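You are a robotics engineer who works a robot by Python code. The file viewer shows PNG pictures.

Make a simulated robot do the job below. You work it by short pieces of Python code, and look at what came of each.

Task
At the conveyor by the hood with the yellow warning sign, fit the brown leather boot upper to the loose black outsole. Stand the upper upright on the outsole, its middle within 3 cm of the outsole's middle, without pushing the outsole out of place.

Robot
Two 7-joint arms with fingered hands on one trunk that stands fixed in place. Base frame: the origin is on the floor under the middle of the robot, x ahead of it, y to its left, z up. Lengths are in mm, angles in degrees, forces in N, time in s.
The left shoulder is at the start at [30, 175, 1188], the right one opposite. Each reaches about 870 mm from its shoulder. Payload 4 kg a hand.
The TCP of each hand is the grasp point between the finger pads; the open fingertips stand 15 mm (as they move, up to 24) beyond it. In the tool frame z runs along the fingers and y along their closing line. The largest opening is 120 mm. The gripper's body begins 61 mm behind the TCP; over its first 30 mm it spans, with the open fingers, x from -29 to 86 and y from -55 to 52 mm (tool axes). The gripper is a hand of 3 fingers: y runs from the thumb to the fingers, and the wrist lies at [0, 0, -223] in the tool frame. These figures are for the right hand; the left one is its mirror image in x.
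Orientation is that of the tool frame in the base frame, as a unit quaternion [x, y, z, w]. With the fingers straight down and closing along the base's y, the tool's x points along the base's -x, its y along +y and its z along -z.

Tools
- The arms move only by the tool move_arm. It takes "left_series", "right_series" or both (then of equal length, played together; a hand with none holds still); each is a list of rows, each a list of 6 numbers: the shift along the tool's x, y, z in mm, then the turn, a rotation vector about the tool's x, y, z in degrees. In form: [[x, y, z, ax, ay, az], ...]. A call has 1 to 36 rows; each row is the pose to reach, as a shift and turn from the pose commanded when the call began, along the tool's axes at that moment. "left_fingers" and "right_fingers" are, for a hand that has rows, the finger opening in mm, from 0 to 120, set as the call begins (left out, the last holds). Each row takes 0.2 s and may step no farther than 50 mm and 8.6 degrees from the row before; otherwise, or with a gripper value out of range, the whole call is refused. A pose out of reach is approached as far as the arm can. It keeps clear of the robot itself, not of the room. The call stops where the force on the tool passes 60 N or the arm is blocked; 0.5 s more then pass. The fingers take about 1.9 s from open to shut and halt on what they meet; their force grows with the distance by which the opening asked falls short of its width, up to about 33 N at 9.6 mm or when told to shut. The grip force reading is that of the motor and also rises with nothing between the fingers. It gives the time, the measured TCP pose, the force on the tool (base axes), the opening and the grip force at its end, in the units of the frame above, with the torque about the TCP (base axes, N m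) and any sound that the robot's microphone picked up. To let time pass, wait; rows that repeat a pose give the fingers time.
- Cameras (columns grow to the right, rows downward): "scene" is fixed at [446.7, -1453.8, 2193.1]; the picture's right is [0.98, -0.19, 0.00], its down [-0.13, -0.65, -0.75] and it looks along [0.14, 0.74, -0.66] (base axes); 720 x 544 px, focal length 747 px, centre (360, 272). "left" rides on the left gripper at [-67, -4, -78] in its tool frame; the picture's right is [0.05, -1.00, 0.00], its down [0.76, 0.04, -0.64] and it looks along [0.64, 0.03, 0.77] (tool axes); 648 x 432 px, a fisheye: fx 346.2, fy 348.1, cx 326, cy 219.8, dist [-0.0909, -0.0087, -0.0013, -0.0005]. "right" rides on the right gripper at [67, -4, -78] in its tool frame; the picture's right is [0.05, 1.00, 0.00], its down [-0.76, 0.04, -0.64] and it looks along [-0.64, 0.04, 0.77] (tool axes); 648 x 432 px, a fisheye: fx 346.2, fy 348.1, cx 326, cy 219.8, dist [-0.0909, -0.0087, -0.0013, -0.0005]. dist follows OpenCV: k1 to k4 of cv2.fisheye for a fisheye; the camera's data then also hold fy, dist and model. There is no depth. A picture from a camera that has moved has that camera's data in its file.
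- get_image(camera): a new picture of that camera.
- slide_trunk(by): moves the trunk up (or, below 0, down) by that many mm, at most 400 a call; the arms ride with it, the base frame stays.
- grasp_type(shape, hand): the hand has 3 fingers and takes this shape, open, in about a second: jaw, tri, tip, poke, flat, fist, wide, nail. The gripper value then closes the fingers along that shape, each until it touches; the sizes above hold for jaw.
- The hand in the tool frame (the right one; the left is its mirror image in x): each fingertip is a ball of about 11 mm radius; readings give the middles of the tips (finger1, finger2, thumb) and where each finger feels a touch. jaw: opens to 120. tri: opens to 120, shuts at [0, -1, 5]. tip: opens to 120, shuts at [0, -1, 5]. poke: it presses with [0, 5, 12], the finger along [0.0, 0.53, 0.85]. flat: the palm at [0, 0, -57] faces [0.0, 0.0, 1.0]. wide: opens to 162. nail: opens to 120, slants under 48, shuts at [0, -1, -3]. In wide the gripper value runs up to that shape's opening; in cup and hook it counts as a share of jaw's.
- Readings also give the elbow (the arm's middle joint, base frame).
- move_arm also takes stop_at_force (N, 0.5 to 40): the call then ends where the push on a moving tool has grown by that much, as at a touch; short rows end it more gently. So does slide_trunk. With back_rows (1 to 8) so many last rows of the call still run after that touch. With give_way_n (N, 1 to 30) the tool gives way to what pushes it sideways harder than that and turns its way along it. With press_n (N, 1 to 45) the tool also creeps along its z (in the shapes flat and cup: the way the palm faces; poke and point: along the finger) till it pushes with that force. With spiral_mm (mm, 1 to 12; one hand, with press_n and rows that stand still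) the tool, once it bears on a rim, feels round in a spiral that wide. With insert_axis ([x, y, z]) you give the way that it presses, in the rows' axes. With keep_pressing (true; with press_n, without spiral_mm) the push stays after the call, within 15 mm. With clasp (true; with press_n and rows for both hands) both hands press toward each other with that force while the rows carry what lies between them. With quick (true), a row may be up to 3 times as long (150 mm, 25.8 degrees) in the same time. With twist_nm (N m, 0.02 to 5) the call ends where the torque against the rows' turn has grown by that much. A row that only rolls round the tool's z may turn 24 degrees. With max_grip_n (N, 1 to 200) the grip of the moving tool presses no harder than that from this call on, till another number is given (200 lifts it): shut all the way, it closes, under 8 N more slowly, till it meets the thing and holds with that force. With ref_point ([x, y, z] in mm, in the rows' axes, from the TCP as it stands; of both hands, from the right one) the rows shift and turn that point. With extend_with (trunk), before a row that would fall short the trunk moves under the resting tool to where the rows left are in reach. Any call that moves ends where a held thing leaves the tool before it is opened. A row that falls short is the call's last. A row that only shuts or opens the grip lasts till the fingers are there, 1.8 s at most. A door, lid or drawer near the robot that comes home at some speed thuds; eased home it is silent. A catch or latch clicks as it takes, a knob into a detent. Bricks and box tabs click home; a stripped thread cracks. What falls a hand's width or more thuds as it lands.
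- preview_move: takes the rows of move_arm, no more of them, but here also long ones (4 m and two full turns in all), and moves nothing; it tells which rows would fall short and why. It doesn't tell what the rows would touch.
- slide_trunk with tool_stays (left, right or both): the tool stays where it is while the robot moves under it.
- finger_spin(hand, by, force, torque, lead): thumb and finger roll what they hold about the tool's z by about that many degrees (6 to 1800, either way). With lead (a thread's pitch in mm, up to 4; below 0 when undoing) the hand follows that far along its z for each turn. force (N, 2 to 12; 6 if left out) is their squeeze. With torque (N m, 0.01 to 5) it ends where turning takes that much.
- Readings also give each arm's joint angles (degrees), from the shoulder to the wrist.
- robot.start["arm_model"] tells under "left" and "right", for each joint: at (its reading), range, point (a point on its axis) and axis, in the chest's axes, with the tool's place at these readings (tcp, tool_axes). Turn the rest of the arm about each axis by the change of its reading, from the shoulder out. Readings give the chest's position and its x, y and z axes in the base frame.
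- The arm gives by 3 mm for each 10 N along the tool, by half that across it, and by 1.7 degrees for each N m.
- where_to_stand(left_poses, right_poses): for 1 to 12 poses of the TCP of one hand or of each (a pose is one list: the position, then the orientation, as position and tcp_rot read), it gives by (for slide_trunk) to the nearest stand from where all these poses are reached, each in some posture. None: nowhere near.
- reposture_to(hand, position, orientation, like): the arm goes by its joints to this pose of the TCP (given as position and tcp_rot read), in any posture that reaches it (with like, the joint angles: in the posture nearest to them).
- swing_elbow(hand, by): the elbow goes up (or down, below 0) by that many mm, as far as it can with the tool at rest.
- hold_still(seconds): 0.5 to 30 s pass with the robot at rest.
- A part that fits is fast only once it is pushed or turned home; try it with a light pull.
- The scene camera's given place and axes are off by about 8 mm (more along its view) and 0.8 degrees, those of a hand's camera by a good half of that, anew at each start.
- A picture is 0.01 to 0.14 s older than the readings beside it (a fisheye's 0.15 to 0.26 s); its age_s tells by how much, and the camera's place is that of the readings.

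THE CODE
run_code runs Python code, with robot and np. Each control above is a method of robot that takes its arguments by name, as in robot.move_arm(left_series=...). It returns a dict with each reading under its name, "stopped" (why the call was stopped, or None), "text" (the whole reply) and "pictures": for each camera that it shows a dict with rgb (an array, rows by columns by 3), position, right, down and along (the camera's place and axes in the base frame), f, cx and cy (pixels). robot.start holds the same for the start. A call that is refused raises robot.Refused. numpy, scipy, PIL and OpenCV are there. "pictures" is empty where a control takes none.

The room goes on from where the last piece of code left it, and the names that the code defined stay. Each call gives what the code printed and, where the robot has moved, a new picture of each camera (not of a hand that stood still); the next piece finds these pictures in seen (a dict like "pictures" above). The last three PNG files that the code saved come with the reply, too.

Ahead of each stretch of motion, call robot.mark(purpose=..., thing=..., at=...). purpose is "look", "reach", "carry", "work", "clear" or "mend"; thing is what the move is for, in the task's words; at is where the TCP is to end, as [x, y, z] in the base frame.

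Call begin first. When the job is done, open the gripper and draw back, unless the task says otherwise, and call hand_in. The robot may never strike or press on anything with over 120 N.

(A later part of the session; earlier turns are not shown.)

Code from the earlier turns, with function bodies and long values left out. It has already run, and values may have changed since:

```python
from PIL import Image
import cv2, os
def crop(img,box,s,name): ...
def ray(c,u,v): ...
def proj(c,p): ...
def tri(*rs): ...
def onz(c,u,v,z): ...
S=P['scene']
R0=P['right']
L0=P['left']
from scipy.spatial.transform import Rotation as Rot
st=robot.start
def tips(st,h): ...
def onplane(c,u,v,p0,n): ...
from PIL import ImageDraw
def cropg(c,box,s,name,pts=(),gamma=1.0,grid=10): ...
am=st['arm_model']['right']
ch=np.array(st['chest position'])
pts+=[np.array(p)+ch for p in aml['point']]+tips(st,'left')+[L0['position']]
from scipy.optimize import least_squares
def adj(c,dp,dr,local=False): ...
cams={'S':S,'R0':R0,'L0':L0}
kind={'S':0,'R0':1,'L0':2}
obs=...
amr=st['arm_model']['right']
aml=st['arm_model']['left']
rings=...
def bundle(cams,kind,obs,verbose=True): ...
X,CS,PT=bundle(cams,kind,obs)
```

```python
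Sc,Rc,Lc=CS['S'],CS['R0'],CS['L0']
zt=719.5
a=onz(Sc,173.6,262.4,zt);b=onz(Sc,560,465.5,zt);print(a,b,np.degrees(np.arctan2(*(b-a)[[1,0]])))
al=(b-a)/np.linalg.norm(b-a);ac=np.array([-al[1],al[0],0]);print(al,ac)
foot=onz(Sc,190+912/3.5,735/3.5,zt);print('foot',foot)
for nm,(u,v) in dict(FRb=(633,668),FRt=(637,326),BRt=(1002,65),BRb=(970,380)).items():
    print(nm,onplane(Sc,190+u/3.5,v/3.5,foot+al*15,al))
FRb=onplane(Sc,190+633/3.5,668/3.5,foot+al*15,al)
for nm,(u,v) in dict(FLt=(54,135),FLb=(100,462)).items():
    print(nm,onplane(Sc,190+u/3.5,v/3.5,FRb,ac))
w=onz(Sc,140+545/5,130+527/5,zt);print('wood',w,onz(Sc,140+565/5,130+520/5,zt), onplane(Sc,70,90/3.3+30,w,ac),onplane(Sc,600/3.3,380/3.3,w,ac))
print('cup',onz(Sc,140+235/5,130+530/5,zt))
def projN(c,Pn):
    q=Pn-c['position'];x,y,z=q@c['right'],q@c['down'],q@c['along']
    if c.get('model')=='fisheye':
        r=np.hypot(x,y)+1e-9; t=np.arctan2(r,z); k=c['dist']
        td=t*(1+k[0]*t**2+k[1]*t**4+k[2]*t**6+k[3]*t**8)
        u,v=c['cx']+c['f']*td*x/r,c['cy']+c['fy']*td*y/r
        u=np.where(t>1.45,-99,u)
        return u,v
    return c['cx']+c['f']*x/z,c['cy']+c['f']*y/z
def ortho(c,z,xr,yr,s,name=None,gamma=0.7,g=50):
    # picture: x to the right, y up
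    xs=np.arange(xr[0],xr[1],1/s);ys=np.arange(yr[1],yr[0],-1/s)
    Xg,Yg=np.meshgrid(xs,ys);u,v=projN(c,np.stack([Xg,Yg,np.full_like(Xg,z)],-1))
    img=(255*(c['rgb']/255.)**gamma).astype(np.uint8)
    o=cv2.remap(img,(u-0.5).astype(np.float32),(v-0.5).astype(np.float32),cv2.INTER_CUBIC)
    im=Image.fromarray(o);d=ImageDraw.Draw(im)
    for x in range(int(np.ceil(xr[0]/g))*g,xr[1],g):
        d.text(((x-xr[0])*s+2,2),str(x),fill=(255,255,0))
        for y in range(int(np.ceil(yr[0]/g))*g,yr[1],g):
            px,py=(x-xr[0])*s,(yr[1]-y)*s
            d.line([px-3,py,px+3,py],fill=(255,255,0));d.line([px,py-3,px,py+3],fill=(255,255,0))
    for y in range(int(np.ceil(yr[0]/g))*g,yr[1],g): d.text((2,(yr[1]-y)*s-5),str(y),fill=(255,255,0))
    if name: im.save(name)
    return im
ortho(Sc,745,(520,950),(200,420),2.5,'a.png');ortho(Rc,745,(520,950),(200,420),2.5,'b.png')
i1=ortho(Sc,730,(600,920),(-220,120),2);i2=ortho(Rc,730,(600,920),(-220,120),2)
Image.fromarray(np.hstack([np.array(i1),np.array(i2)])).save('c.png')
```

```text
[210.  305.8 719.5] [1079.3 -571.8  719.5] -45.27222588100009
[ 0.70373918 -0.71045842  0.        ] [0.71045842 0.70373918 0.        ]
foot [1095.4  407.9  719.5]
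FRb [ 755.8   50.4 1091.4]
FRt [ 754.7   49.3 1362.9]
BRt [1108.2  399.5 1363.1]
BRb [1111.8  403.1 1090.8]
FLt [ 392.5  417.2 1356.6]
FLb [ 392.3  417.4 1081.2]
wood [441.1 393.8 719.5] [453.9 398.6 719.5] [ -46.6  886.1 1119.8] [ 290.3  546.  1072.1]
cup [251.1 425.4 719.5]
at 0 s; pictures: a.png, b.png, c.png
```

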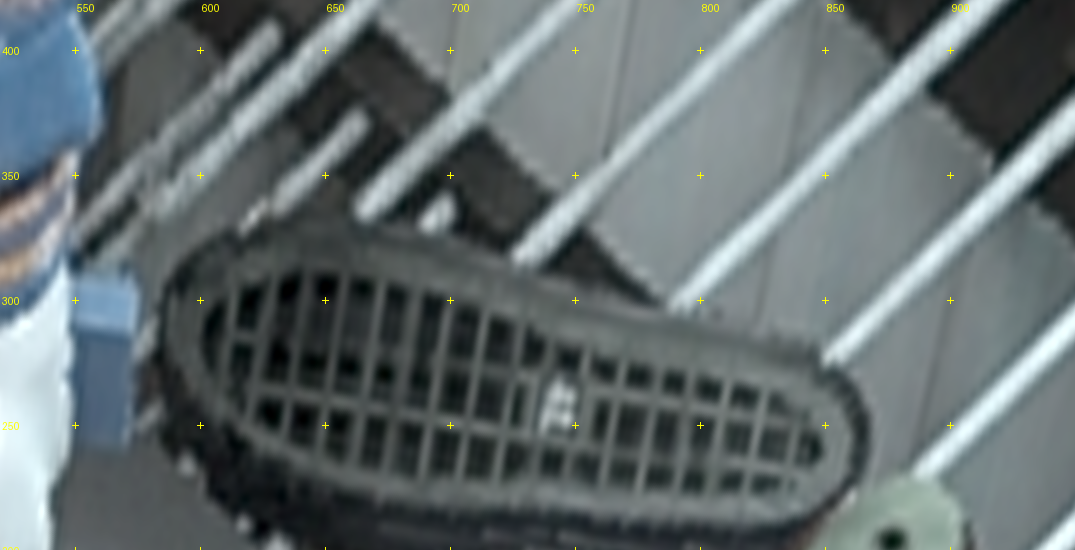

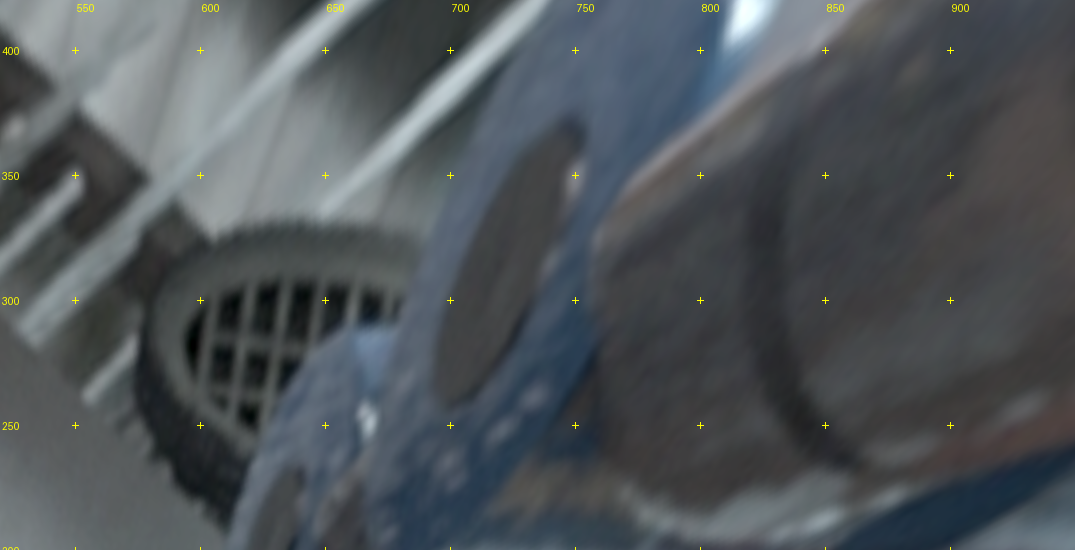

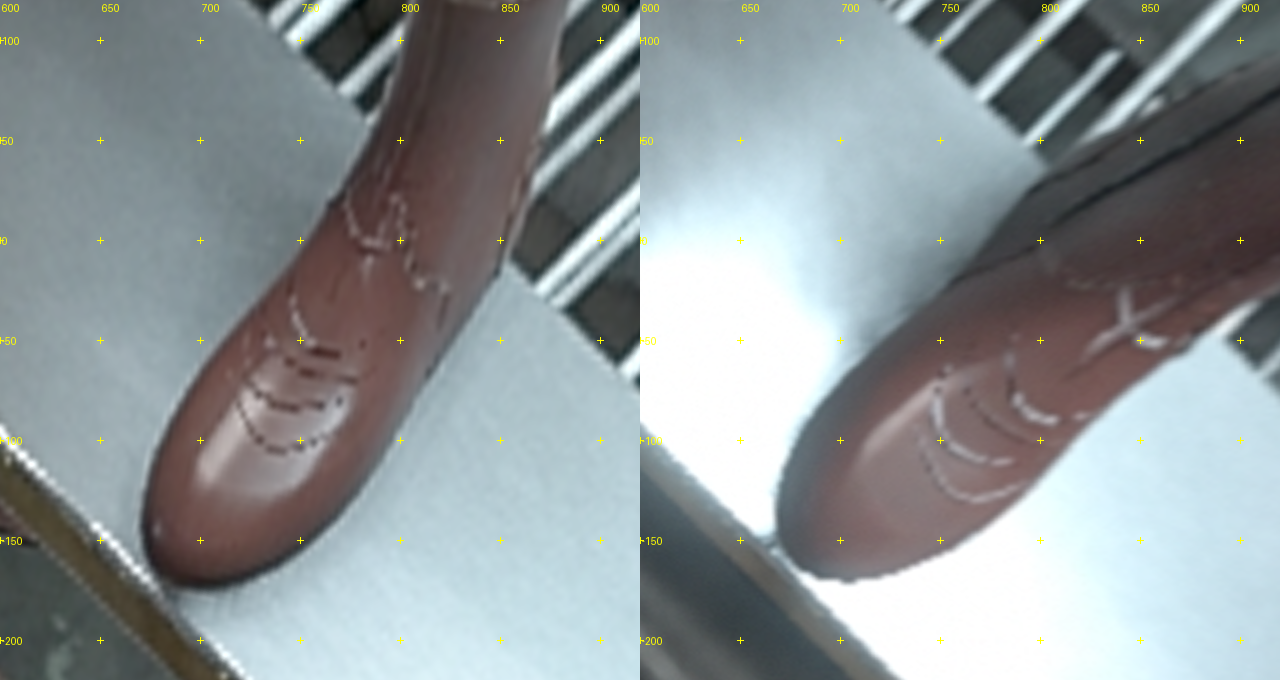

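```python
def Rleft(az,tilt):
    # tool z along azimuth az, tilted down by tilt; camera (-x) on top
    a,t=np.radians([az,tilt])
    z=np.array([np.cos(a)*np.cos(t),np.sin(a)*np.cos(t),-np.sin(t)])
    y=np.array([-np.sin(a),np.cos(a),0]);x=np.cross(y,z)
    return Rot.from_matrix(np.array([x,y,z]).T)
def pose(p,R): return list(map(float,p))+list(map(float,R.as_quat()))
def fk(h,q,chest):
    am_=st['arm_model'][h];Rm=np.eye(3);t=np.zeros(3);pts=[];axs=[]
    for j in range(7):
        p=Rm@np.array(am_['point'][j])+t;ax=Rm@np.array(am_['axis'][j]);ax/=np.linalg.norm(ax)
        pts.append(p+chest);axs.append(ax)
        Rj=Rot.from_rotvec(ax*np.radians(q[j]-am_['at'][j])).as_matrix()
        t=Rj@(t-p)+p;Rm=Rj@Rm
    return Rm@np.array(am_['tcp'])+t+chest,Rm@np.array(am_['tool_axes']).T,np.array(pts),np.array(axs)
print(aml)
for e in (2,5,10,15,20,30):
    q=list(aml['at']);q[3]=e;_,_,pp,_=fk('left',q,ch);print(e,np.linalg.norm(pp[5]-pp[1]))
for az in (10,15,18,20,22,24,26):
    r=robot.where_to_stand(left_poses=[pose([820,6,860],Rleft(az,6))]);print('pick',az,r['text'] if isinstance(r,dict) else r)
for az in (-10,-20,-25,-30,-34,-38):
    r=robot.where_to_stand(left_poses=[pose([810,258,885],Rleft(az,6))]);print('place',az,r['text'] if isinstance(r,dict) else r)
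```

```text
{'at': [5.72, 15.72, -3.69, 126.62, -31.08, 38.59, 105.45], 'range': [[-129.0, 129.0], [-84.0, 118.0], [-147.0, 147.0], [2.0, 147.0], [-164.0, 164.0], [-115.0, 115.0], [-172.0, 172.0]], 'point': [[29.6, 120.1, -150.1], [29.6, 175.0, 0.2], [56.4, 210.5, 89.6], [153.3, 295.3, 287.0], [240.6, 290.5, 229.4], [366.3, 255.9, 66.2], [366.3, 255.9, -3.8]], 'axis': [[-0.0003, 0.3429, 0.9394], [-0.0996, 0.9347, -0.3412], [-0.2692, -0.3554, -0.8951], [-0.161, 0.9329, -0.322], [-0.6016, 0.1659, 0.7814], [0.266, 0.964, 0.0001], [-0.0004, 0.0, 1.0]], 'slides': [False, False, False, False, False, False, False], 'tcp': [366.4, 255.9, -156.4], 'tool_axes': [[-1.0, -0.0004, -0.0004], [-0.0004, 1.0, 0.0], [0.0004, 0.0, -1.0]]}
2 641.1340606515677
5 642.5070946578315
10 643.8181524371836
15 643.9055744479193
20 642.7691934989784
30 636.8360525687478
pick 10 by: None
pick 15 by: None
pick 18 by: None
pick 20 by: None
pick 22 by: None
pick 24 by: None
pick 26 by: None
place -10 by: -200.0
place -20 by: -200.0
place -25 by: -200.0
place -30 by: None
place -34 by: None
place -38 by: None
at 0 s; pictures: scene
```

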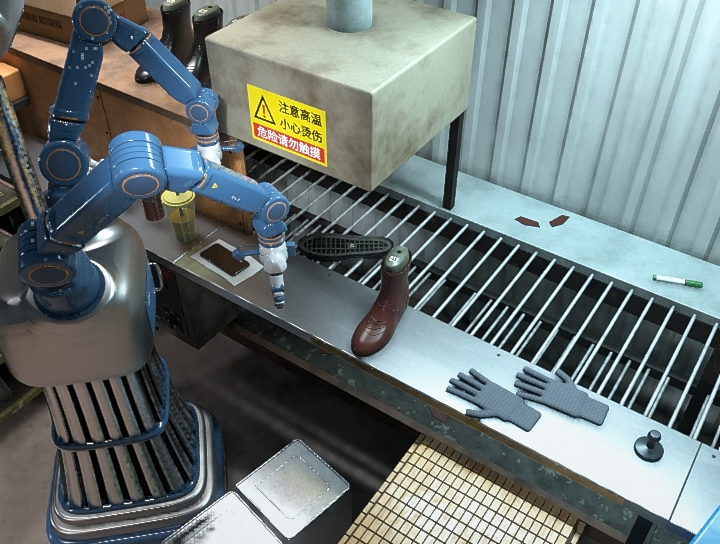

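```python
def rel(p0,R0_,p,R):
    return list(map(float,R0_.inv().apply(np.array(p,float)-p0)))+list(map(float,np.degrees((R0_.inv()*R).as_rotvec())))
pL=np.array(st['left_position']);RL=Rot.from_quat(st['left_tcp_rot'])
pR=np.array(st['right_position']);RR=Rot.from_quat(st['right_tcp_rot'])
for az in (0,10,16,20,24):
    Rg=Rleft(az,8);g=np.array([818,4,860+250.])
    w=g-223*Rg.apply([0,0,1])
    r=robot.preview_move(left_series=[rel(pL,RL,g-110*Rg.apply([0,0,1]),Rg),rel(pL,RL,g,Rg)])
    print(az,np.linalg.norm(w-[29.6,173.5,1188.5]).round(1),r)
```

```text
0 594.2 {'stopped': None, 'text': 'every row is in reach\nleft fingertips at the last pose, as now bent (base frame): [[825.0, 77.0, 1125.0], [821.0, 77.0, 1095.0], [822.0, -66.0, 1110.0]]', 'every row is in reach': '', 'left fingertips at the last pose, as now bent (base frame)': [[825.0, 77.0, 1125.0], [821.0, 77.0, 1095.0], [822.0, -66.0, 1110.0]], 'pictures': {}}
10 609.4 {'stopped': None, 'text': 'every row is in reach\nleft fingertips at the last pose, as now bent (base frame): [[813.0, 77.0, 1125.0], [809.0, 76.0, 1095.0], [834.0, -64.0, 1110.0]]', 'every row is in reach': '', 'left fingertips at the last pose, as now bent (base frame)': [[813.0, 77.0, 1125.0], [809.0, 76.0, 1095.0], [834.0, -64.0, 1110.0]], 'pictures': {}}
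16 622.3 {'stopped': None, 'text': 'every row is in reach\nleft fingertips at the last pose, as now bent (base frame): [[806.0, 76.0, 1125.0], [802.0, 75.0, 1095.0], [841.0, -62.0, 1110.0]]', 'every row is in reach': '', 'left fingertips at the last pose, as now bent (base frame)': [[806.0, 76.0, 1125.0], [802.0, 75.0, 1095.0], [841.0, -62.0, 1110.0]], 'pictures': {}}
20 632.2 {'stopped': None, 'text': 'left hand would fall short: row 1, 2 (row 1: the arm would meet the other arm; short by 36.0 mm and 7.0 degrees; another posture of the arm reaches the last pose; with extend_with the robot looks for a place from which the rows are in reach)\nleft fingertips at the last pose, as now bent (base frame): [[801.0, 75.0, 1125.0], [797.0, 74.0, 1095.0], [846.0, -61.0, 1110.0]]', 'left hand would fall short': 'row 1, 2 (row 1: the arm would meet the other arm; short by 36.0 mm and 7.0 degrees; another posture of the arm reaches the last pose; with extend_with the robot looks for a place from which the rows are in reach)', 'left fingertips at the last pose, as now bent (base frame)': [[801.0, 75.0, 1125.0], [797.0, 74.0, 1095.0], [846.0, -61.0, 1110.0]], 'pictures': {}}
24 643.2 {'stopped': None, 'text': 'left hand would fall short: row 1, 2 (row 1: the arm would meet the other arm; short by 62.0 mm and 11.0 degrees; another posture of the arm reaches the last pose; with extend_with the robot looks for a place from which the rows are in reach)\nleft fingertips at the last pose, as now bent (base frame): [[796.0, 74.0, 1125.0], [792.0, 72.0, 1095.0], [851.0, -59.0, 1110.0]]', 'left hand would fall short': 'row 1, 2 (row 1: the arm would meet the other arm; short by 62.0 mm and 11.0 degrees; another posture of the arm reaches the last pose; with extend_with the robot looks for a place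 from which the rows are in reach)', 'left fingertips at the last pose, as now bent (base frame)': [[796.0, 74.0, 1125.0], [792.0, 72.0, 1095.0], [851.0, -59.0, 1110.0]], 'pictures': {}}
at 0 s; pictures: scene
```

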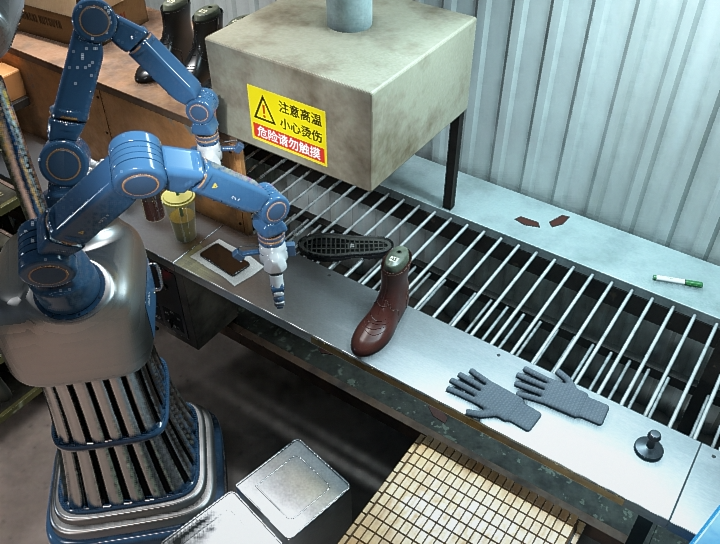

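```python
parkR=np.array([470,-340,1090.]);RparkR=Rleft(55,48)
for az in (20,22,24,26):
    Rg=Rleft(az,8);g=np.array([818,4,860+250.])
    w=g-223*Rg.apply([0,0,1])
    rr=rel(pR,RR,parkR,RparkR)
    r=robot.preview_move(left_series=[rel(pL,RL,[500,150,1110],Rleft(10,30)),rel(pL,RL,g-110*Rg.apply([0,0,1]),Rg),rel(pL,RL,g,Rg)],right_series=[rr]*3)
    print(az,np.linalg.norm(w-[29.6,173.5,1188.5]).round(1),r['text'].split('\n')[0])
for az in (-28,-32,-35,-38):
    Rg=Rleft(az,8);g=np.array([810,258,885+250.])
    w=g-223*Rg.apply([0,0,1])
    r=robot.preview_move(left_series=[rel(pL,RL,[600,150,1110],Rleft(0,10)),rel(pL,RL,g,Rg)],right_series=[rr]*2)
    print(az,w.round(),np.linalg.norm(w-[29.6,173.5,1188.5]).round(1),r['text'].split('\n')[0])
```

```text
20 632.2 every row is in reach
22 637.6 every row is in reach
24 643.2 every row is in reach
26 649.0 left hand would fall short: row 3 (row 3: joint 7 at its end (1 is at the shoulder); short by 11.0 mm and 0.0 degrees; no clear posture reaches the last pose from here; it does with the tool turned by [-4.0, -2.0, -30.0] degrees about the base axes; with extend_with the robot looks for a place from which the rows are in reach)
-28 [ 615.  362. 1166.] 615.3 every row is in reach
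-32 [ 623.  375. 1166.] 626.8 every row is in reach
-35 [ 629.  385. 1166.] 636.0 every row is in reach
-38 [ 636.  394. 1166.] 645.6 every row is in reach
at 0 s; pictures: scene
```

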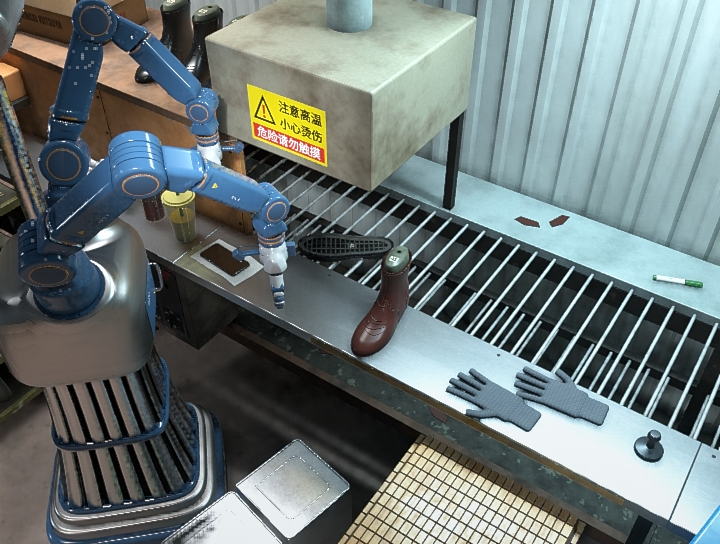

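```python
def ik(h,p,R,chest,q0,swivel=None,iters=200):
    rng=np.array(st['arm_model'][h]['range'])
    def res(q):
        t,M,pp,_=fk(h,q,chest)
        r=[t-p,200*(Rot.from_matrix(M)*R.inv()).as_rotvec()]
        if swivel is not None: r.append([ (swiv(pp)-swivel)*1.0])
        r.append(0.002*(q-q0))
        return np.concatenate(r)
    s=least_squares(res,np.array(q0,float));return s.x,np.linalg.norm(res(s.x)[:6])
def swiv(pp):
    u=pp[5]-pp[1];u/=np.linalg.norm(u);e=pp[3]-pp[1];e-=u*(e@u)
    up=np.array([0,0,1.])-u*u[2];up/=np.linalg.norm(up);lf=np.cross(up,u)
    return np.degrees(np.arctan2(e@lf,e@up))
print('start swivel',swiv(fk('left',aml['at'],ch)[2]))
chl=ch-[0,0,250]
for nm,p,R in (('pre',np.array([818,4,860.])-110*Rleft(21,8).apply([0,0,1]),Rleft(21,8)),('pick',[818,4,860],Rleft(21,8)),('mid',[780,130,920],Rleft(-5,8)),('place',[810,258,885],Rleft(-33,8))):
    for sw in (-30,0,30,60):
        out=[]
        for q0 in ([0,60,0,50,-80,45,150],[0,60,0,50,80,-45,20],[0,60,0,50,-60,-45,150]):
            q,e=ik('left',np.array(p,float),R,chl,np.array(q0,float),sw)
            out.append(q.round().astype(int).tolist())
        print(nm,sw,out,round(e,1),fk('left',q,chl)[2][3].round())
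```

```text
start swivel 19.127065456538695
pre -30 [[-53, 80, -47, 72, -89, 39, 228], [-53, 80, -47, 72, 91, -39, 48], [-53, 80, -47, 72, 91, -39, 48]] 0.0 [ 249.  -50. 1058.]
pre 0 [[-39, 71, -18, 72, -111, 56, 224], [-39, 71, -18, 72, 69, -56, 44], [-39, 71, -18, 72, 69, -56, 44]] 0.0 [ 290.   18. 1079.]
pre 30 [[-21, 70, 13, 72, -130, 72, 214], [-21, 70, 13, 72, 50, -72, 34], [-21, 70, 13, 72, 50, -72, 34]] 0.0 [ 330.   86. 1058.]
pre 60 [[-5, 78, 42, 72, -151, 83, 200], [-5, 78, 42, 72, 29, -83, 20], [-5, 78, 42, 72, 29, -83, 20]] 0.0 [ 357.  137. 1000.]
pick -30 [[-32, 92, -47, 32, -71, 36, 201], [-32, 92, -47, 32, 109, -36, 21], [-32, 92, -47, 32, 109, -36, 21]] 0.0 [325.  18. 960.]
pick 0 [[-25, 87, -18, 32, -100, 44, 202], [-25, 87, -18, 32, 80, -44, 22], [-25, 87, -18, 32, 80, -44, 22]] 0.0 [336.  43. 967.]
pick 30 [[-17, 87, 11, 32, -126, 52, 197], [-17, 87, 11, 32, 54, -52, 17], [-17, 87, 11, 32, 54, -52, 17]] 0.0 [346.  67. 960.]
pick 60 [[-10, 90, 40, 32, -150, 58, 190], [-10, 90, 40, 32, 30, -58, 10], [-10, 90, 40, 32, -150, 58, 190]] 0.0 [353.  86. 940.]
mid -30 [[-35, 66, -57, 82, -11, -36, 129], [-35, 66, -57, 82, -11, -36, 129], [-35, 66, -57, 82, -11, -36, 129]] 0.0 [ 303.   70. 1102.]
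mid 0 [[-18, 53, -25, 82, -184, 33, 273], [-18, 53, -25, 82, -4, -33, 93], [-18, 53, -25, 82, -4, -33, 93]] 0.0 [ 306.  161. 1127.]
mid 30 [[5, 51, 13, 82, -175, 33, 236], [5, 51, 13, 82, 5, -33, 56], [5, 51, 13, 82, 5, -33, 56]] 0.0 [ 311.  252. 1102.]
mid 60 [[25, 61, 47, 82, -168, 36, 201], [25, 61, 47, 82, 12, -36, 21], [25, 61, 47, 82, 12, -36, 21]] 0.0 [ 315.  318. 1036.]
place -30 [[5, 74, -51, 37, -57, -61, 163], [5, 74, -51, 37, 123, 61, -17], [5, 74, -51, 37, -57, -61, 163]] 0.0 [352. 249. 984.]
place 0 [[12, 69, -20, 37, -83, -52, 159], [13, 69, -20, 37, 97, 52, -21], [12, 69, -20, 37, -83, -52, 159]] 0.0 [342. 281. 993.]
place 30 [[22, 68, 12, 37, -113, -42, 161], [22, 68, 12, 37, 67, 42, -19], [22, 68, 12, 37, -113, -42, 161]] 0.0 [331. 312. 984.]
place 60 [[31, 72, 43, 37, -150, -35, 172], [31, 72, 43, 37, 30, 35, -8], [31, 72, 43, 37, -150, -35, 172]] 0.0 [322. 335. 960.]
at 0 s; pictures: none, as the robot has not moved
```

```python
from scipy.spatial.transform import Slerp
HC=np.array([755.5,50,0]);AL=np.array([0.7037,-0.7105,0]);AC=np.array([0.7105,0.7037,0])
def boxdist(p,lo,hi):
    q=np.array([(p-HC)@AL,(p-HC)@AC,p[2]]);return np.linalg.norm(np.maximum(0,np.maximum(np.array(lo)-q,q-np.array(hi))))
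HOOD=([-520,0,1082],[0,500,1365]);PANEL=([-1500,15,720],[-460,35,1090])
def hand_spheres(p,M,h='left',op=120):
    s=-1 if h=='left' else 1;w=op/2+11
    loc=[([15,w,5],12),([-15,w,5],12),([0,-w,3],12),([15,max(w,55),-25],14),([-15,max(w,55),-25],14),([0,-max(w,55),-25],14),([0,25,-85],32),([0,-25,-85],32),([s*82,-4,-93],20),([-s*42,0,-125],18),([0,0,-150],36),([0,0,-223],46)]
    return [(p+M@np.array(l,float),r) for l,r in loc]
def arm_spheres(pp):
    return [(pp[3],62)]+[(pp[3]+(pp[4]-pp[3])*t,45) for t in (.5,1)]+[(pp[4]+(pp[5]-pp[4])*t,38) for t in (.2,.4,.6,.8)]
def clear(sph): return [round(min(boxdist(c,*B)-r for c,r in sph)) for B in (HOOD,PANEL)]
def smooth(n): t=np.arange(1,n+1)/n; return 0.5*(t*t*(3-2*t))+0.5*t
wpL=np.array([600,10,890+250.]);RwpL=Rleft(12,8)
qe,e=ik('left',wpL,RwpL,ch,np.array([-20,50,0,100,40,-55,50.]),10);print(qe.round(),e)
q0=np.array(aml['at']);n=15
rowsL=[];rowsR=[]
sl=Slerp([0,1],Rot.concatenate([RR,RparkR]))
for t in smooth(n):
    q=q0+(qe-q0)*t;p,M,pp,_=fk('left',q,ch);R=Rot.from_matrix(M)
    rowsL.append(rel(pL,RL,p,R))
    tr=min(1,t*1.25);pr=pR+(parkR-pR)*tr
    rowsR.append(rel(pR,RR,pr,sl(tr)))
    print(p.round(),M[:,2].round(2),q[4:].round(),clear(hand_spheres(p,M)+arm_spheres(pp)))
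def steps(rows):
    a=np.vstack([np.zeros(6),rows]);Rs=Rot.from_rotvec(np.radians(a[:,3:]))
    return np.linalg.norm(np.diff(a[:,:3],axis=0),axis=1).max().round(1),np.degrees((Rs[:-1].inv()*Rs[1:]).magnitude()).max().round(1)
print(steps(rowsL),steps(rowsR))
Rg=Rleft(22,6);g=np.array([819,5,1112.])
ext=[rel(pL,RL,g-90*Rg.apply([0,0,1]),Rg),rel(pL,RL,g,Rg),rel(pL,RL,[780,130,1170],Rleft(-5,8)),rel(pL,RL,[810,258,1135],Rleft(-35,6))]
print(robot.preview_move(left_series=rowsL+ext,right_series=rowsR+[rowsR[-1]]*4)['text'])
for sg in (1,-1):
    print(robot.preview_move(left_series=rowsL+[rel(pL,RL,wpL,RwpL*Rot.from_rotvec([0,0,sg*1.7]))],right_series=rowsR+[rowsR[-1]])['text'])
```

```text
[-36.  49. -10. 113.  47. -69.  63.] 3.670045551308223e-05
[ 385.  233. 1030.] [ 0.06 -0.05 -1.  ] [-28.  34. 104.] [60, 79]
[ 408.  207. 1029.] [ 0.13 -0.11 -0.98] [-24.  29. 102.] [65, 95]
[ 434.  177. 1030.] [ 0.22 -0.17 -0.96] [-19.  22.  99.] [70, 122]
[ 463.  146. 1034.] [ 0.32 -0.23 -0.92] [-14.  15.  96.] [73, 152]
[ 492.  115. 1041.] [ 0.43 -0.27 -0.86] [-8.  7. 93.] [72, 186]
[ 521.   87. 1050.] [ 0.53 -0.29 -0.79] [-2. -2. 89.] [71, 220]
[ 547.   63. 1061.] [ 0.63 -0.29 -0.72] [  5. -11.  86.] [69, 247]
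[ 570.   44. 1073.] [ 0.73 -0.26 -0.63] [ 11. -20.  82.] [63, 266]
[ 588.   30. 1085.] [ 0.81 -0.21 -0.55] [ 17. -28.  79.] [59, 287]
[ 600.   20. 1096.] [ 0.87 -0.15 -0.46] [ 24. -37.  75.] [58, 308]
[ 607.   15. 1107.] [ 0.92 -0.07 -0.38] [ 30. -45.  72.] [60, 318]
[ 610.   12. 1117.] [ 0.95  0.01 -0.31] [ 35. -52.  69.] [63, 322]
[ 608.   10. 1126.] [ 0.97  0.09 -0.24] [ 40. -59.  67.] [69, 323]
[ 605.   10. 1134.] [ 0.97  0.15 -0.18] [ 44. -64.  64.] [76, 323]
[ 600.   10. 1140.] [ 0.97  0.21 -0.14] [ 47. -69.  63.] [82, 323]
(np.float64(43.0), np.float64(7.4)) (np.float64(20.8), np.float64(7.1))
every row is in reach
left fingertips at the last pose, as now bent (base frame): [[856.0, 315.0, 1149.0], [853.0, 316.0, 1120.0], [771.0, 199.0, 1135.0]]
right fingertips at the last pose, as now bent (base frame): [[408.0, -306.0, 1077.0], [421.0, -288.0, 1097.0], [530.0, -380.0, 1089.0]]
every row is in reach
left fingertips at the last pose, as now bent (base frame): [[620.0, -9.0, 1208.0], [614.0, 20.0, 1212.0], [592.0, 19.0, 1070.0]]
right fingertips at the last pose, as now bent (base frame): [[408.0, -306.0, 1077.0], [421.0, -288.0, 1097.0], [530.0, -380.0, 1089.0]]
every row is in reach
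left fingertips at the last pose, as now bent (base frame): [[594.0, 16.0, 1068.0], [601.0, -13.0, 1072.0], [611.0, 23.0, 1211.0]]
right fingertips at the last pose, as now bent (base frame): [[408.0, -306.0, 1077.0], [421.0, -288.0, 1097.0], [530.0, -380.0, 1089.0]]
at 0 s; pictures: scene
```

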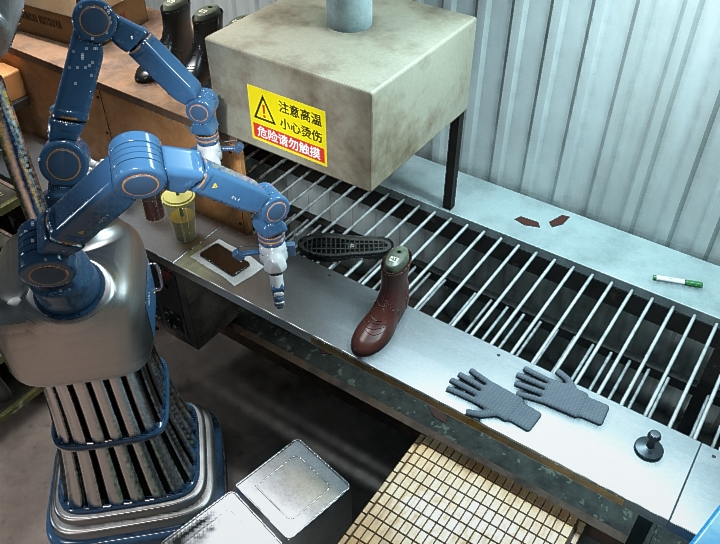

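```python
def show(r,hs=('left',)):
    print('stopped',r['stopped'],'clock',r.get('clock'))
    for h in hs:
        R=Rot.from_quat(r[h+'_tcp_rot']);z=R.apply([0,0,1]);y=R.apply([0,1,0])
        print(h,r[h+'_position'],'az %.1f tilt %.1f roll %.1f'%(np.degrees(np.arctan2(z[1],z[0])),-np.degrees(np.arcsin(z[2])),np.degrees(np.arcsin(y[2]))),'F',r[h+'_contact_force'],'T',r[h+'_torque'],'open',r[h+'_opening'],'grip',r[h+'_finger_force'])
        print('  q',r[h+'_joint angles'],'elbow',r[h+'_elbow'],'tips',r[h+'_fingertips'])
    print('chest',r.get('chest position'))
robot.mark(purpose='reach',thing='brown leather boot upper',at=[600,10,890])
r=robot.move_arm(left_series=rowsL,right_series=rowsR,left_fingers=120)
show(r,('left','right'))
if r['stopped'] is None and r['left_joint angles'][5]<0:
    r=robot.slide_trunk(by=-250)
    show(r,('left','right'));print(r['text'])
```

```text
stopped None clock 3.5
left [599.9, 11.9, 1141.3] az 12.0 tilt 7.9 roll -0.1 F [0.0, -0.1, 0.5] T [-0.03, 0.0, 0.02] open 120.0 grip 0.0
  q [-70.4, 68.1, -54.5, 113.3, 51.3, -40.1, 92.4] elbow [164.3, -59.9, 1385.6] tips [[-14.9, 70.1, 4.8], [15.1, 71.8, 4.9], [0.1, -71.7, 3.2]]
right [470.9, -341.2, 1090.4] az 55.4 tilt 47.8 roll 0.2 F [0.1, 0.3, 0.4] T [-0.02, -0.02, -0.01] open 120.1 grip 0.1
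  q [78.0, 33.3, 59.4, 101.2, -5.9, 46.2, -172.6] elbow [102.4, -441.8, 1377.0] tips [[15.1, 70.1, 5.3], [-14.9, 70.2, 5.0], [-0.4, -72.3, 3.1]]
chest [0.4, -0.5, 1189.0]
stopped None clock 7.2
left [601.6, 11.5, 891.2] az 12.0 tilt 7.9 roll -0.1 F [0.2, 0.2, -1.0] T [0.0, 0.01, -0.02] open 120.0 grip 0.1
  q [-70.7, 68.4, -54.9, 113.3, 51.2, -39.7, 92.8] elbow [161.8, -60.7, 1134.1] tips [[-14.9, 70.1, 4.8], [15.1, 71.8, 4.9], [0.1, -71.7, 3.2]]
right [470.1, -340.7, 841.9] az 55.3 tilt 48.0 roll 0.2 F [-0.6, 0.0, -0.4] T [0.01, 0.01, 0.0] open 120.1 grip 0.2
  q [78.1, 33.2, 59.5, 101.2, -5.8, 46.2, -172.6] elbow [99.0, -439.6, 1128.6] tips [[15.1, 70.1, 5.3], [-14.9, 70.2, 5.0], [-0.4, -72.3, 3.1]]
chest [-0.9, -0.1, 939.6]
clock: 7.2
left_position: [601.6, 11.5, 891.2]
left_tcp_rot: [-0.08, 0.75, 0.068, 0.653]
left_contact_force: [0.2, 0.2, -1.0]
left_torque: [0.0, 0.01, -0.02]
left_opening: 120.0
left_finger_force: 0.1
left_shape: jaw
left_fingertips: [[-14.9, 70.1, 4.8], [15.1, 71.8, 4.9], [0.1, -71.7, 3.2]]
left_joint angles: [-70.7, 68.4, -54.9, 113.3, 51.2, -39.7, 92.8]
left_elbow: [161.8, -60.7, 1134.1]
right_position: [470.1, -340.7, 841.9]
right_tcp_rot: [-0.432, 0.828, 0.167, 0.317]
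right_contact_force: [-0.6, 0.0, -0.4]
right_torque: [0.01, 0.01, 0.0]
right_opening: 120.1
right_finger_force: 0.2
right_shape: jaw
right_fingertips: [[15.1, 70.1, 5.3], [-14.9, 70.2, 5.0], [-0.4, -72.3, 3.1]]
right_joint angles: [78.1, 33.2, 59.5, 101.2, -5.8, 46.2, -172.6]
right_elbow: [99.0, -439.6, 1128.6]
trunk travel left (down, up): [0.0, 540.0]
chest position: [-0.9, -0.1, 939.6]
chest axes: [[1.0, 0.0003, -0.0003], [-0.0003, 1.0, 0.0001], [0.0003, -0.0001, 1.0]]
at 7 s; pictures: scene, right, left
```

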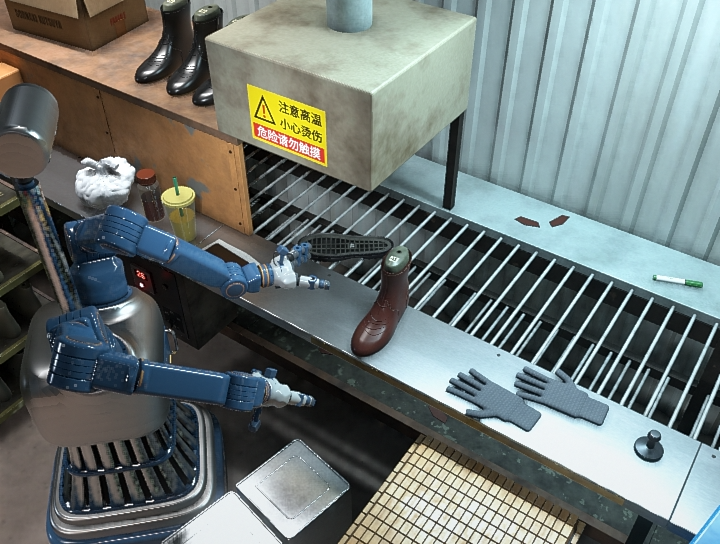

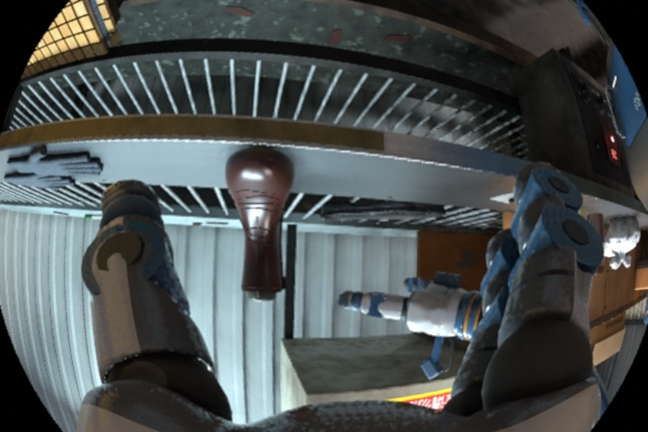

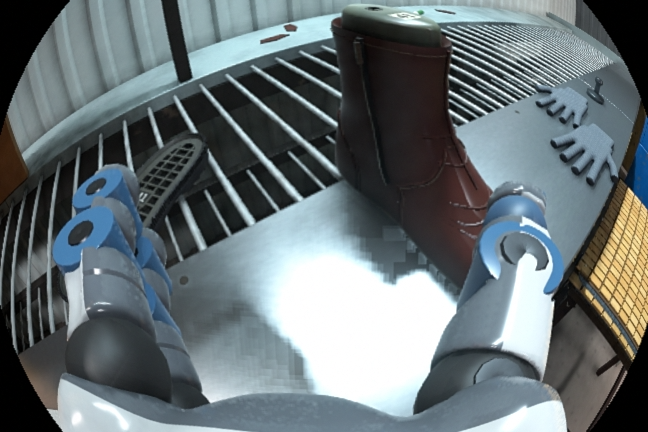

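```python
S1,R1,L1=seen['scene'],seen['right'],seen['left'];st1=r
cropg(R1,(200,130,520,420),3.6,'a.png',gamma=0.7,grid=20)
cropg(L1,(300,0,540,290),4,'b.png',gamma=0.7,grid=20)
cropg(L1,(120,110,260,300),6,'c.png',gamma=0.7,grid=10)
```

```text
at 7 s; pictures: a.png, b.png, c.png
```

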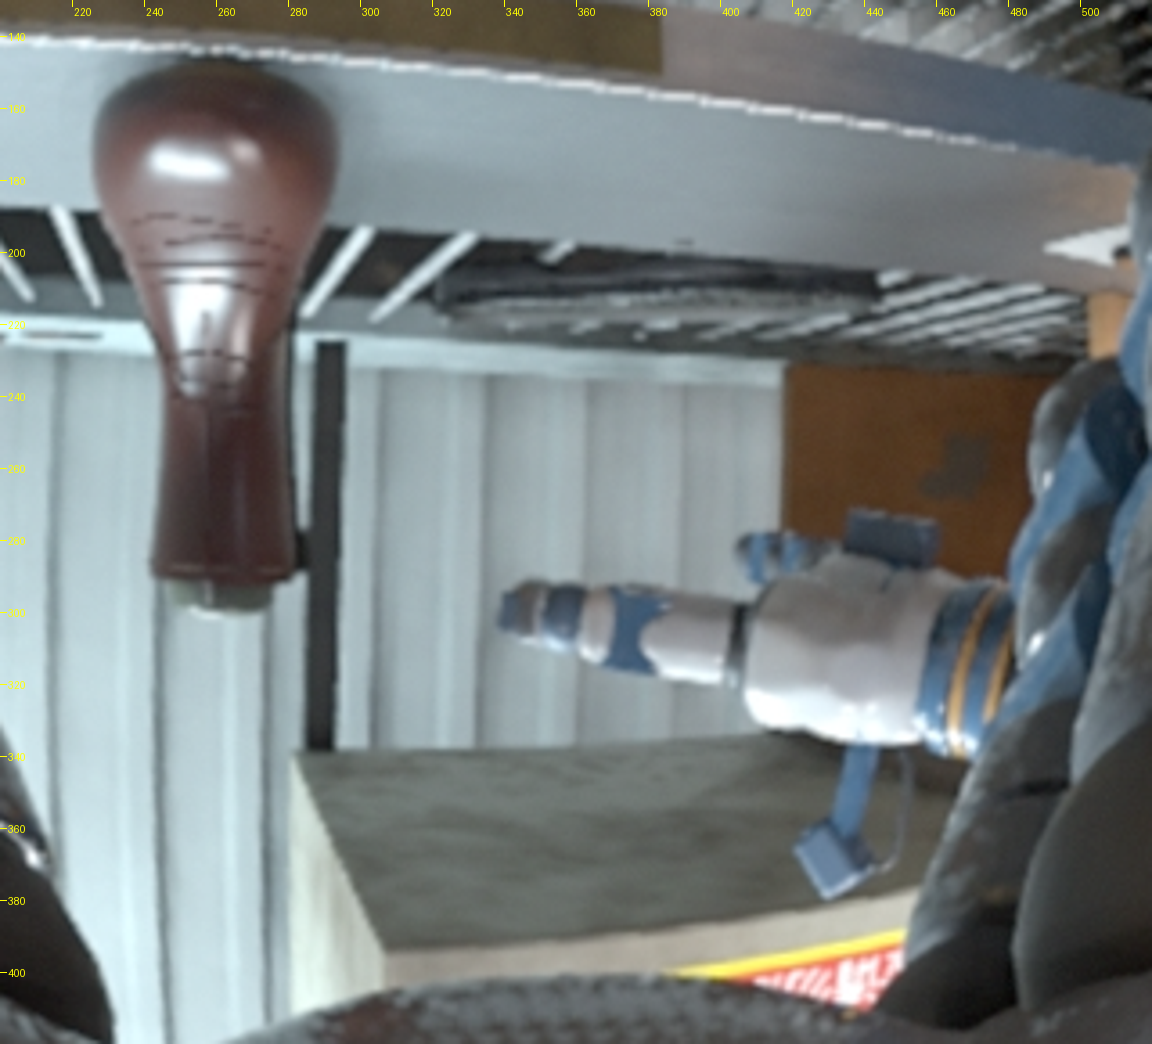

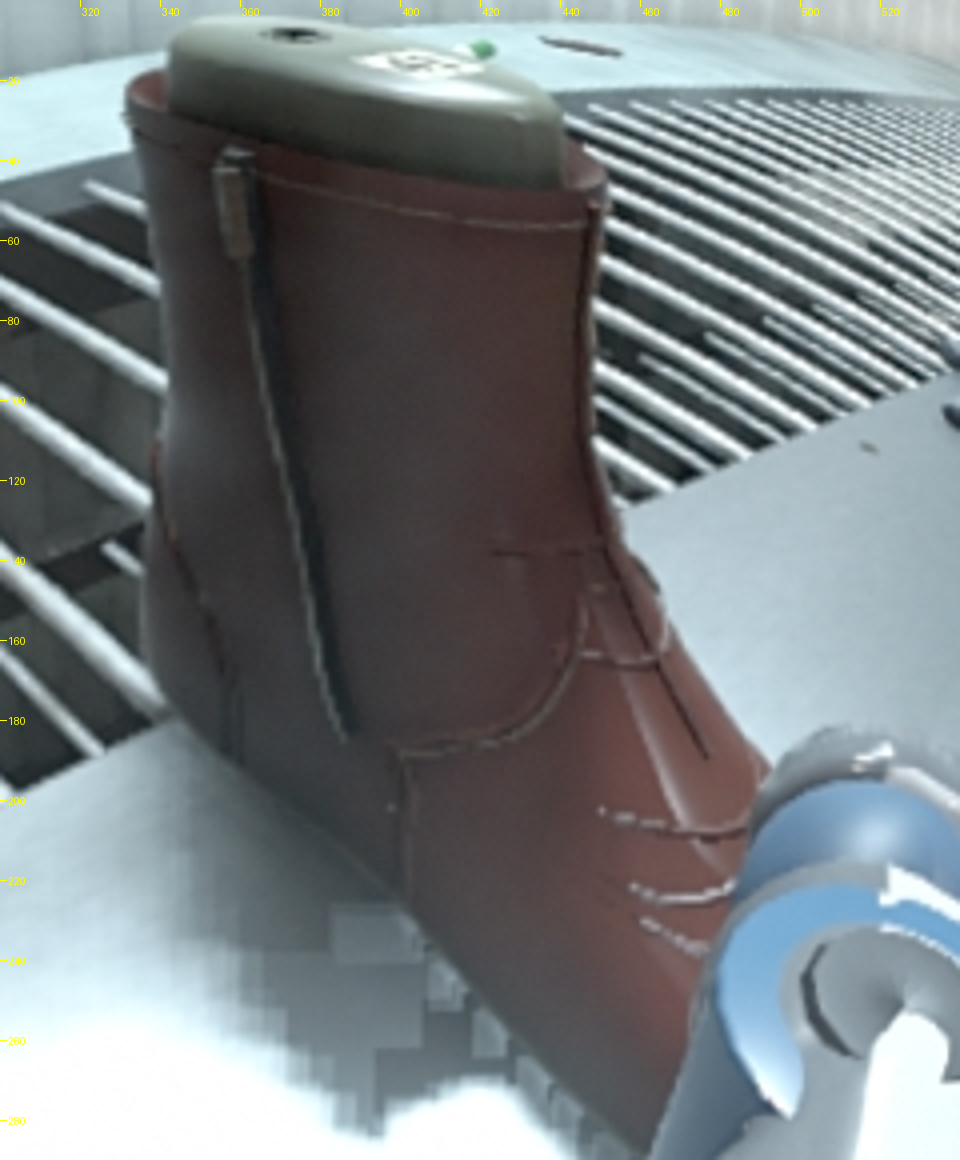

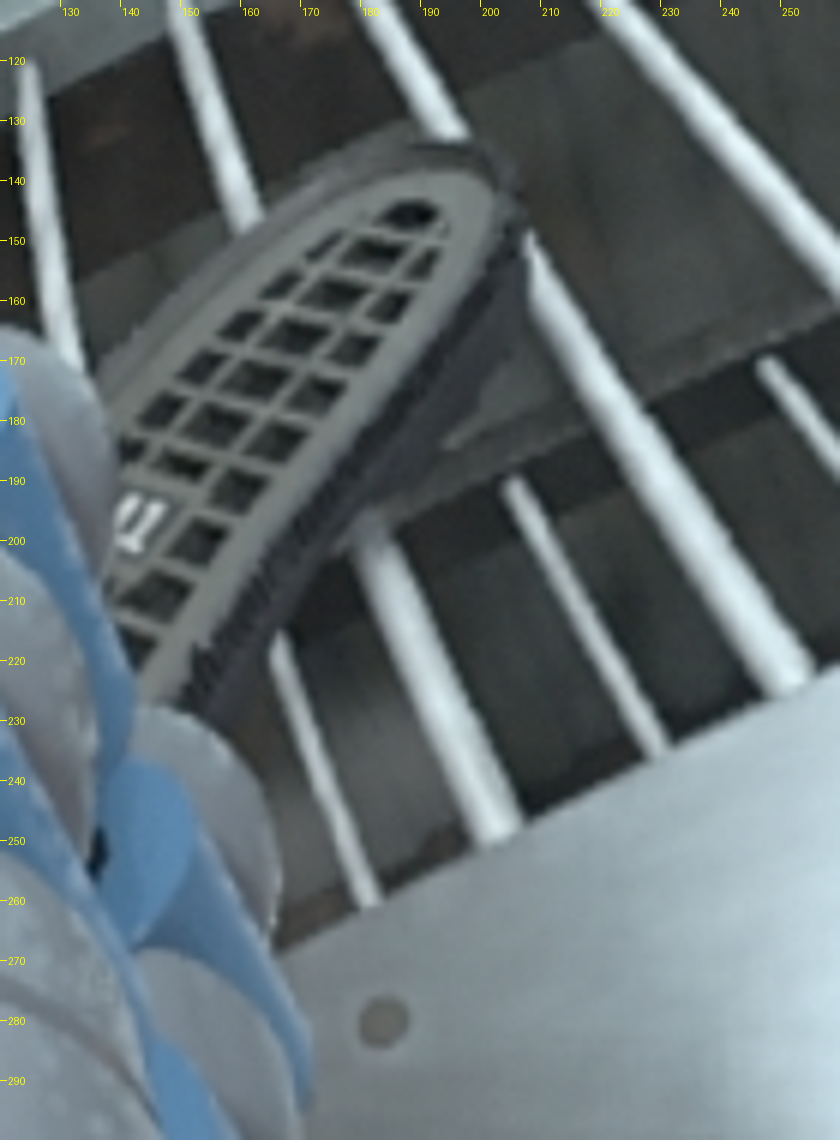

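```python
L1b=robot.get_image('left');R1b=robot.get_image('right')
def pic(x,k): return x['pictures'][k] if 'pictures' in x else x
L1b=pic(L1b,'left');R1b=pic(R1b,'right')
for a_,b_ in ((L1,L1b),(R1,R1b)):
    print(cv2.phaseCorrelate(a_['rgb'].mean(2),b_['rgb'].mean(2)),a_['position'],b_['position'])
cams.update(R1=R1,L1=L1);kind.update(R1=1,L1=2)
obs['hole'][1]['L1']=(373.75,8.75);obs['label'][1]['L1']=(405,16.3);obs['screw'][1]['L1']=(517.3,112)
obs['paperBR'][1]['R1']=(489.7,198.6)
obs.update(screw2=(1,{'S':(329,275),'L1':(184,280.5),'R1':(390,197.2)}),
 slabel=(None,{'S':(352.3,245.5),'L1':(143.2,196.8)}),
 sheel=(None,{'S':(386,245.4),'L1':(188.5,145.8)}),
 FRb=(None,{'S':(370.9,190.9),'R1':(306.7,393.9)}),
 BRb=(None,{'S':(467.1,108.6),'R1':(281.1,339.2)}),
 tape=(None,{'S':(311.4,336.4),'R1':(383.9,150.5)}),
 seamtop=(None,{'L1':(448.5,51),'R1':(258.3,290.5)}),
 seambot=(None,{'L1':(476.8,189.3),'R1':(256.7,216)}))
X,CS,PT=bundle(cams,kind,obs)
cropg(S1,(200,120,330,300),6,'a.png')
```

```text
Traceback (most recent call last):
  File "code17", line 2, in <module>
    L1b=robot.get_image('left');R1b=robot.get_image('right')
TypeError: Robot.__getattr__.<locals>.call() takes 0 positional arguments but 1 was given
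at 7 s; pictures: none, as the robot has not moved
```

```python
def getpic(k): return robot.get_image(camera=k)['pictures'][k]
L1b=getpic('left');R1b=getpic('right')
for a_,b_ in ((L1,L1b),(R1,R1b)):
    print(cv2.phaseCorrelate(a_['rgb'].mean(2),b_['rgb'].mean(2)),a_['position'],b_['position'])
cams.update(R1=R1,L1=L1);kind.update(R1=1,L1=2)
obs['hole'][1]['L1']=(373.75,8.75);obs['label'][1]['L1']=(405,16.3);obs['screw'][1]['L1']=(517.3,112)
obs['paperBR'][1]['R1']=(489.7,198.6)
obs.update(screw2=(1,{'S':(329,275),'L1':(184,280.5),'R1':(390,197.2)}),
 slabel=(None,{'S':(352.3,245.5),'L1':(143.2,196.8)}),
 sheel=(None,{'S':(386,245.4),'L1':(188.5,145.8)}),
 FRb=(None,{'S':(370.9,190.9),'R1':(306.7,393.9)}),
 BRb=(None,{'S':(467.1,108.6),'R1':(281.1,339.2)}),
 tape=(None,{'S':(311.4,336.4),'R1':(383.9,150.5)}),
 seamtop=(None,{'L1':(448.5,51),'R1':(258.3,290.5)}),
 seambot=(None,{'L1':(476.8,189.3),'R1':(256.7,216)}))
X,CS,PT=bundle(cams,kind,obs)
cropg(S1,(200,120,330,300),6,'a.png')
```

```text
((0.0017416496075384202, 0.003994435122280038), 0.9848885924483485) [535.2  -5.9 967.5] [535.2  -5.9 967.5]
((0.004073895521514714, -0.009376921596299326), 0.9599709877321729) [ 416.3 -425.8  856.2] [ 416.3 -425.8  856.2]
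[[-1.45 -0.16  4.82 -0.52 -0.26 -0.39]
 [ 0.12 -3.35 -0.14  0.06 -0.04  0.07]
 [ 1.73 -2.04 -2.39 -0.05  0.13 -0.22]] [718.2  33.1  44.3  55.4] 8.38400470819516
paperFR [381.8 168.2 719.3] {'S': [-0.2, -0.0], 'R0': [-0.0, -0.2], 'L0': [-0.1, -0.3]}
paperBR [472.6 236.1 719.1] {'S': [-0.0, 0.4], 'R0': [0.3, -0.1], 'R1': [-0.3, 0.1]}
paperBL [347.6 389.4 719.2] {'S': [0.3, 0.3], 'L0': [-0.1, 0.1]}
seamF [208.6 303.7 718.4] {'S': [-0.3, 0.4], 'L0': [-0.1, -0.1]}
seamB [363.7 461.6 718. ] {'S': [1.1, -1.2], 'L0': [0.3, 0.3]}
screw [1047.5 -224.8  719.3] {'S': [0.1, -0.1], 'R0': [0.0, 0.1], 'L1': [-0.0, 0.2]}
gl1 [ 979.4 -321.4  730.4] {'S': [-0.0, 0.0], 'R0': [0.0, 0.0]}
gl2 [ 961.  -337.1  730.1] {'S': [0.0, -0.0], 'R0': [-0.0, -0.0]}
gl3 [ 942.5 -351.6  728.9] {'S': [-0.2, 0.4], 'R0': [0.1, 0.3]}
hole [826.2  14.1 908.8] {'S': [-0.0, 0.0], 'R0': [0.1, 0.2], 'L1': [0.0, 0.1]}
label [806.8 -12.  908.7] {'S': [-0.1, -0.1], 'R0': [-0.1, -0.0], 'L1': [-0.0, -0.0]}
can1 [ 508.4 -122.1  345.9] {'S': [-0.6, 0.1], 'R0': [0.0, 0.4]}
can2 [ 635.5 -307.7  344.7] {'S': [0.4, -0.2], 'R0': [-0.1, -0.4]}
screw2 [658.3 165.  719. ] {'S': [0.3, -0.0], 'L1': [-0.1, 0.2], 'R1': [-0.2, 0.5]}
slabel [746.1 270.8 729.5] {'S': [0.0, 0.5], 'L1': [-0.1, -0.1]}
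sheel [848.2 258.3 727.4] {'S': [-0.0, -0.2], 'L1': [0.1, 0.1]}
FRb [ 757.1   55.5 1085.4] {'S': [0.1, 0.1], 'R1': [0.1, 0.0]}
BRb [1112.4  406.9 1086.6] {'S': [-0.3, -0.2], 'R1': [-0.3, -0.2]}
tape [572.9 -61.1 711.1] {'S': [-0.5, -0.3], 'R1': [-0.2, -0.1]}
seamtop [781.1 -45.3 891.1] {'L1': [0.1, -0.1], 'R1': [0.1, -0.2]}
seambot [752.2 -84.5 784.2] {'L1': [0.2, -0.4], 'R1': [0.5, -0.5]}
at 7 s; pictures: a.png
```

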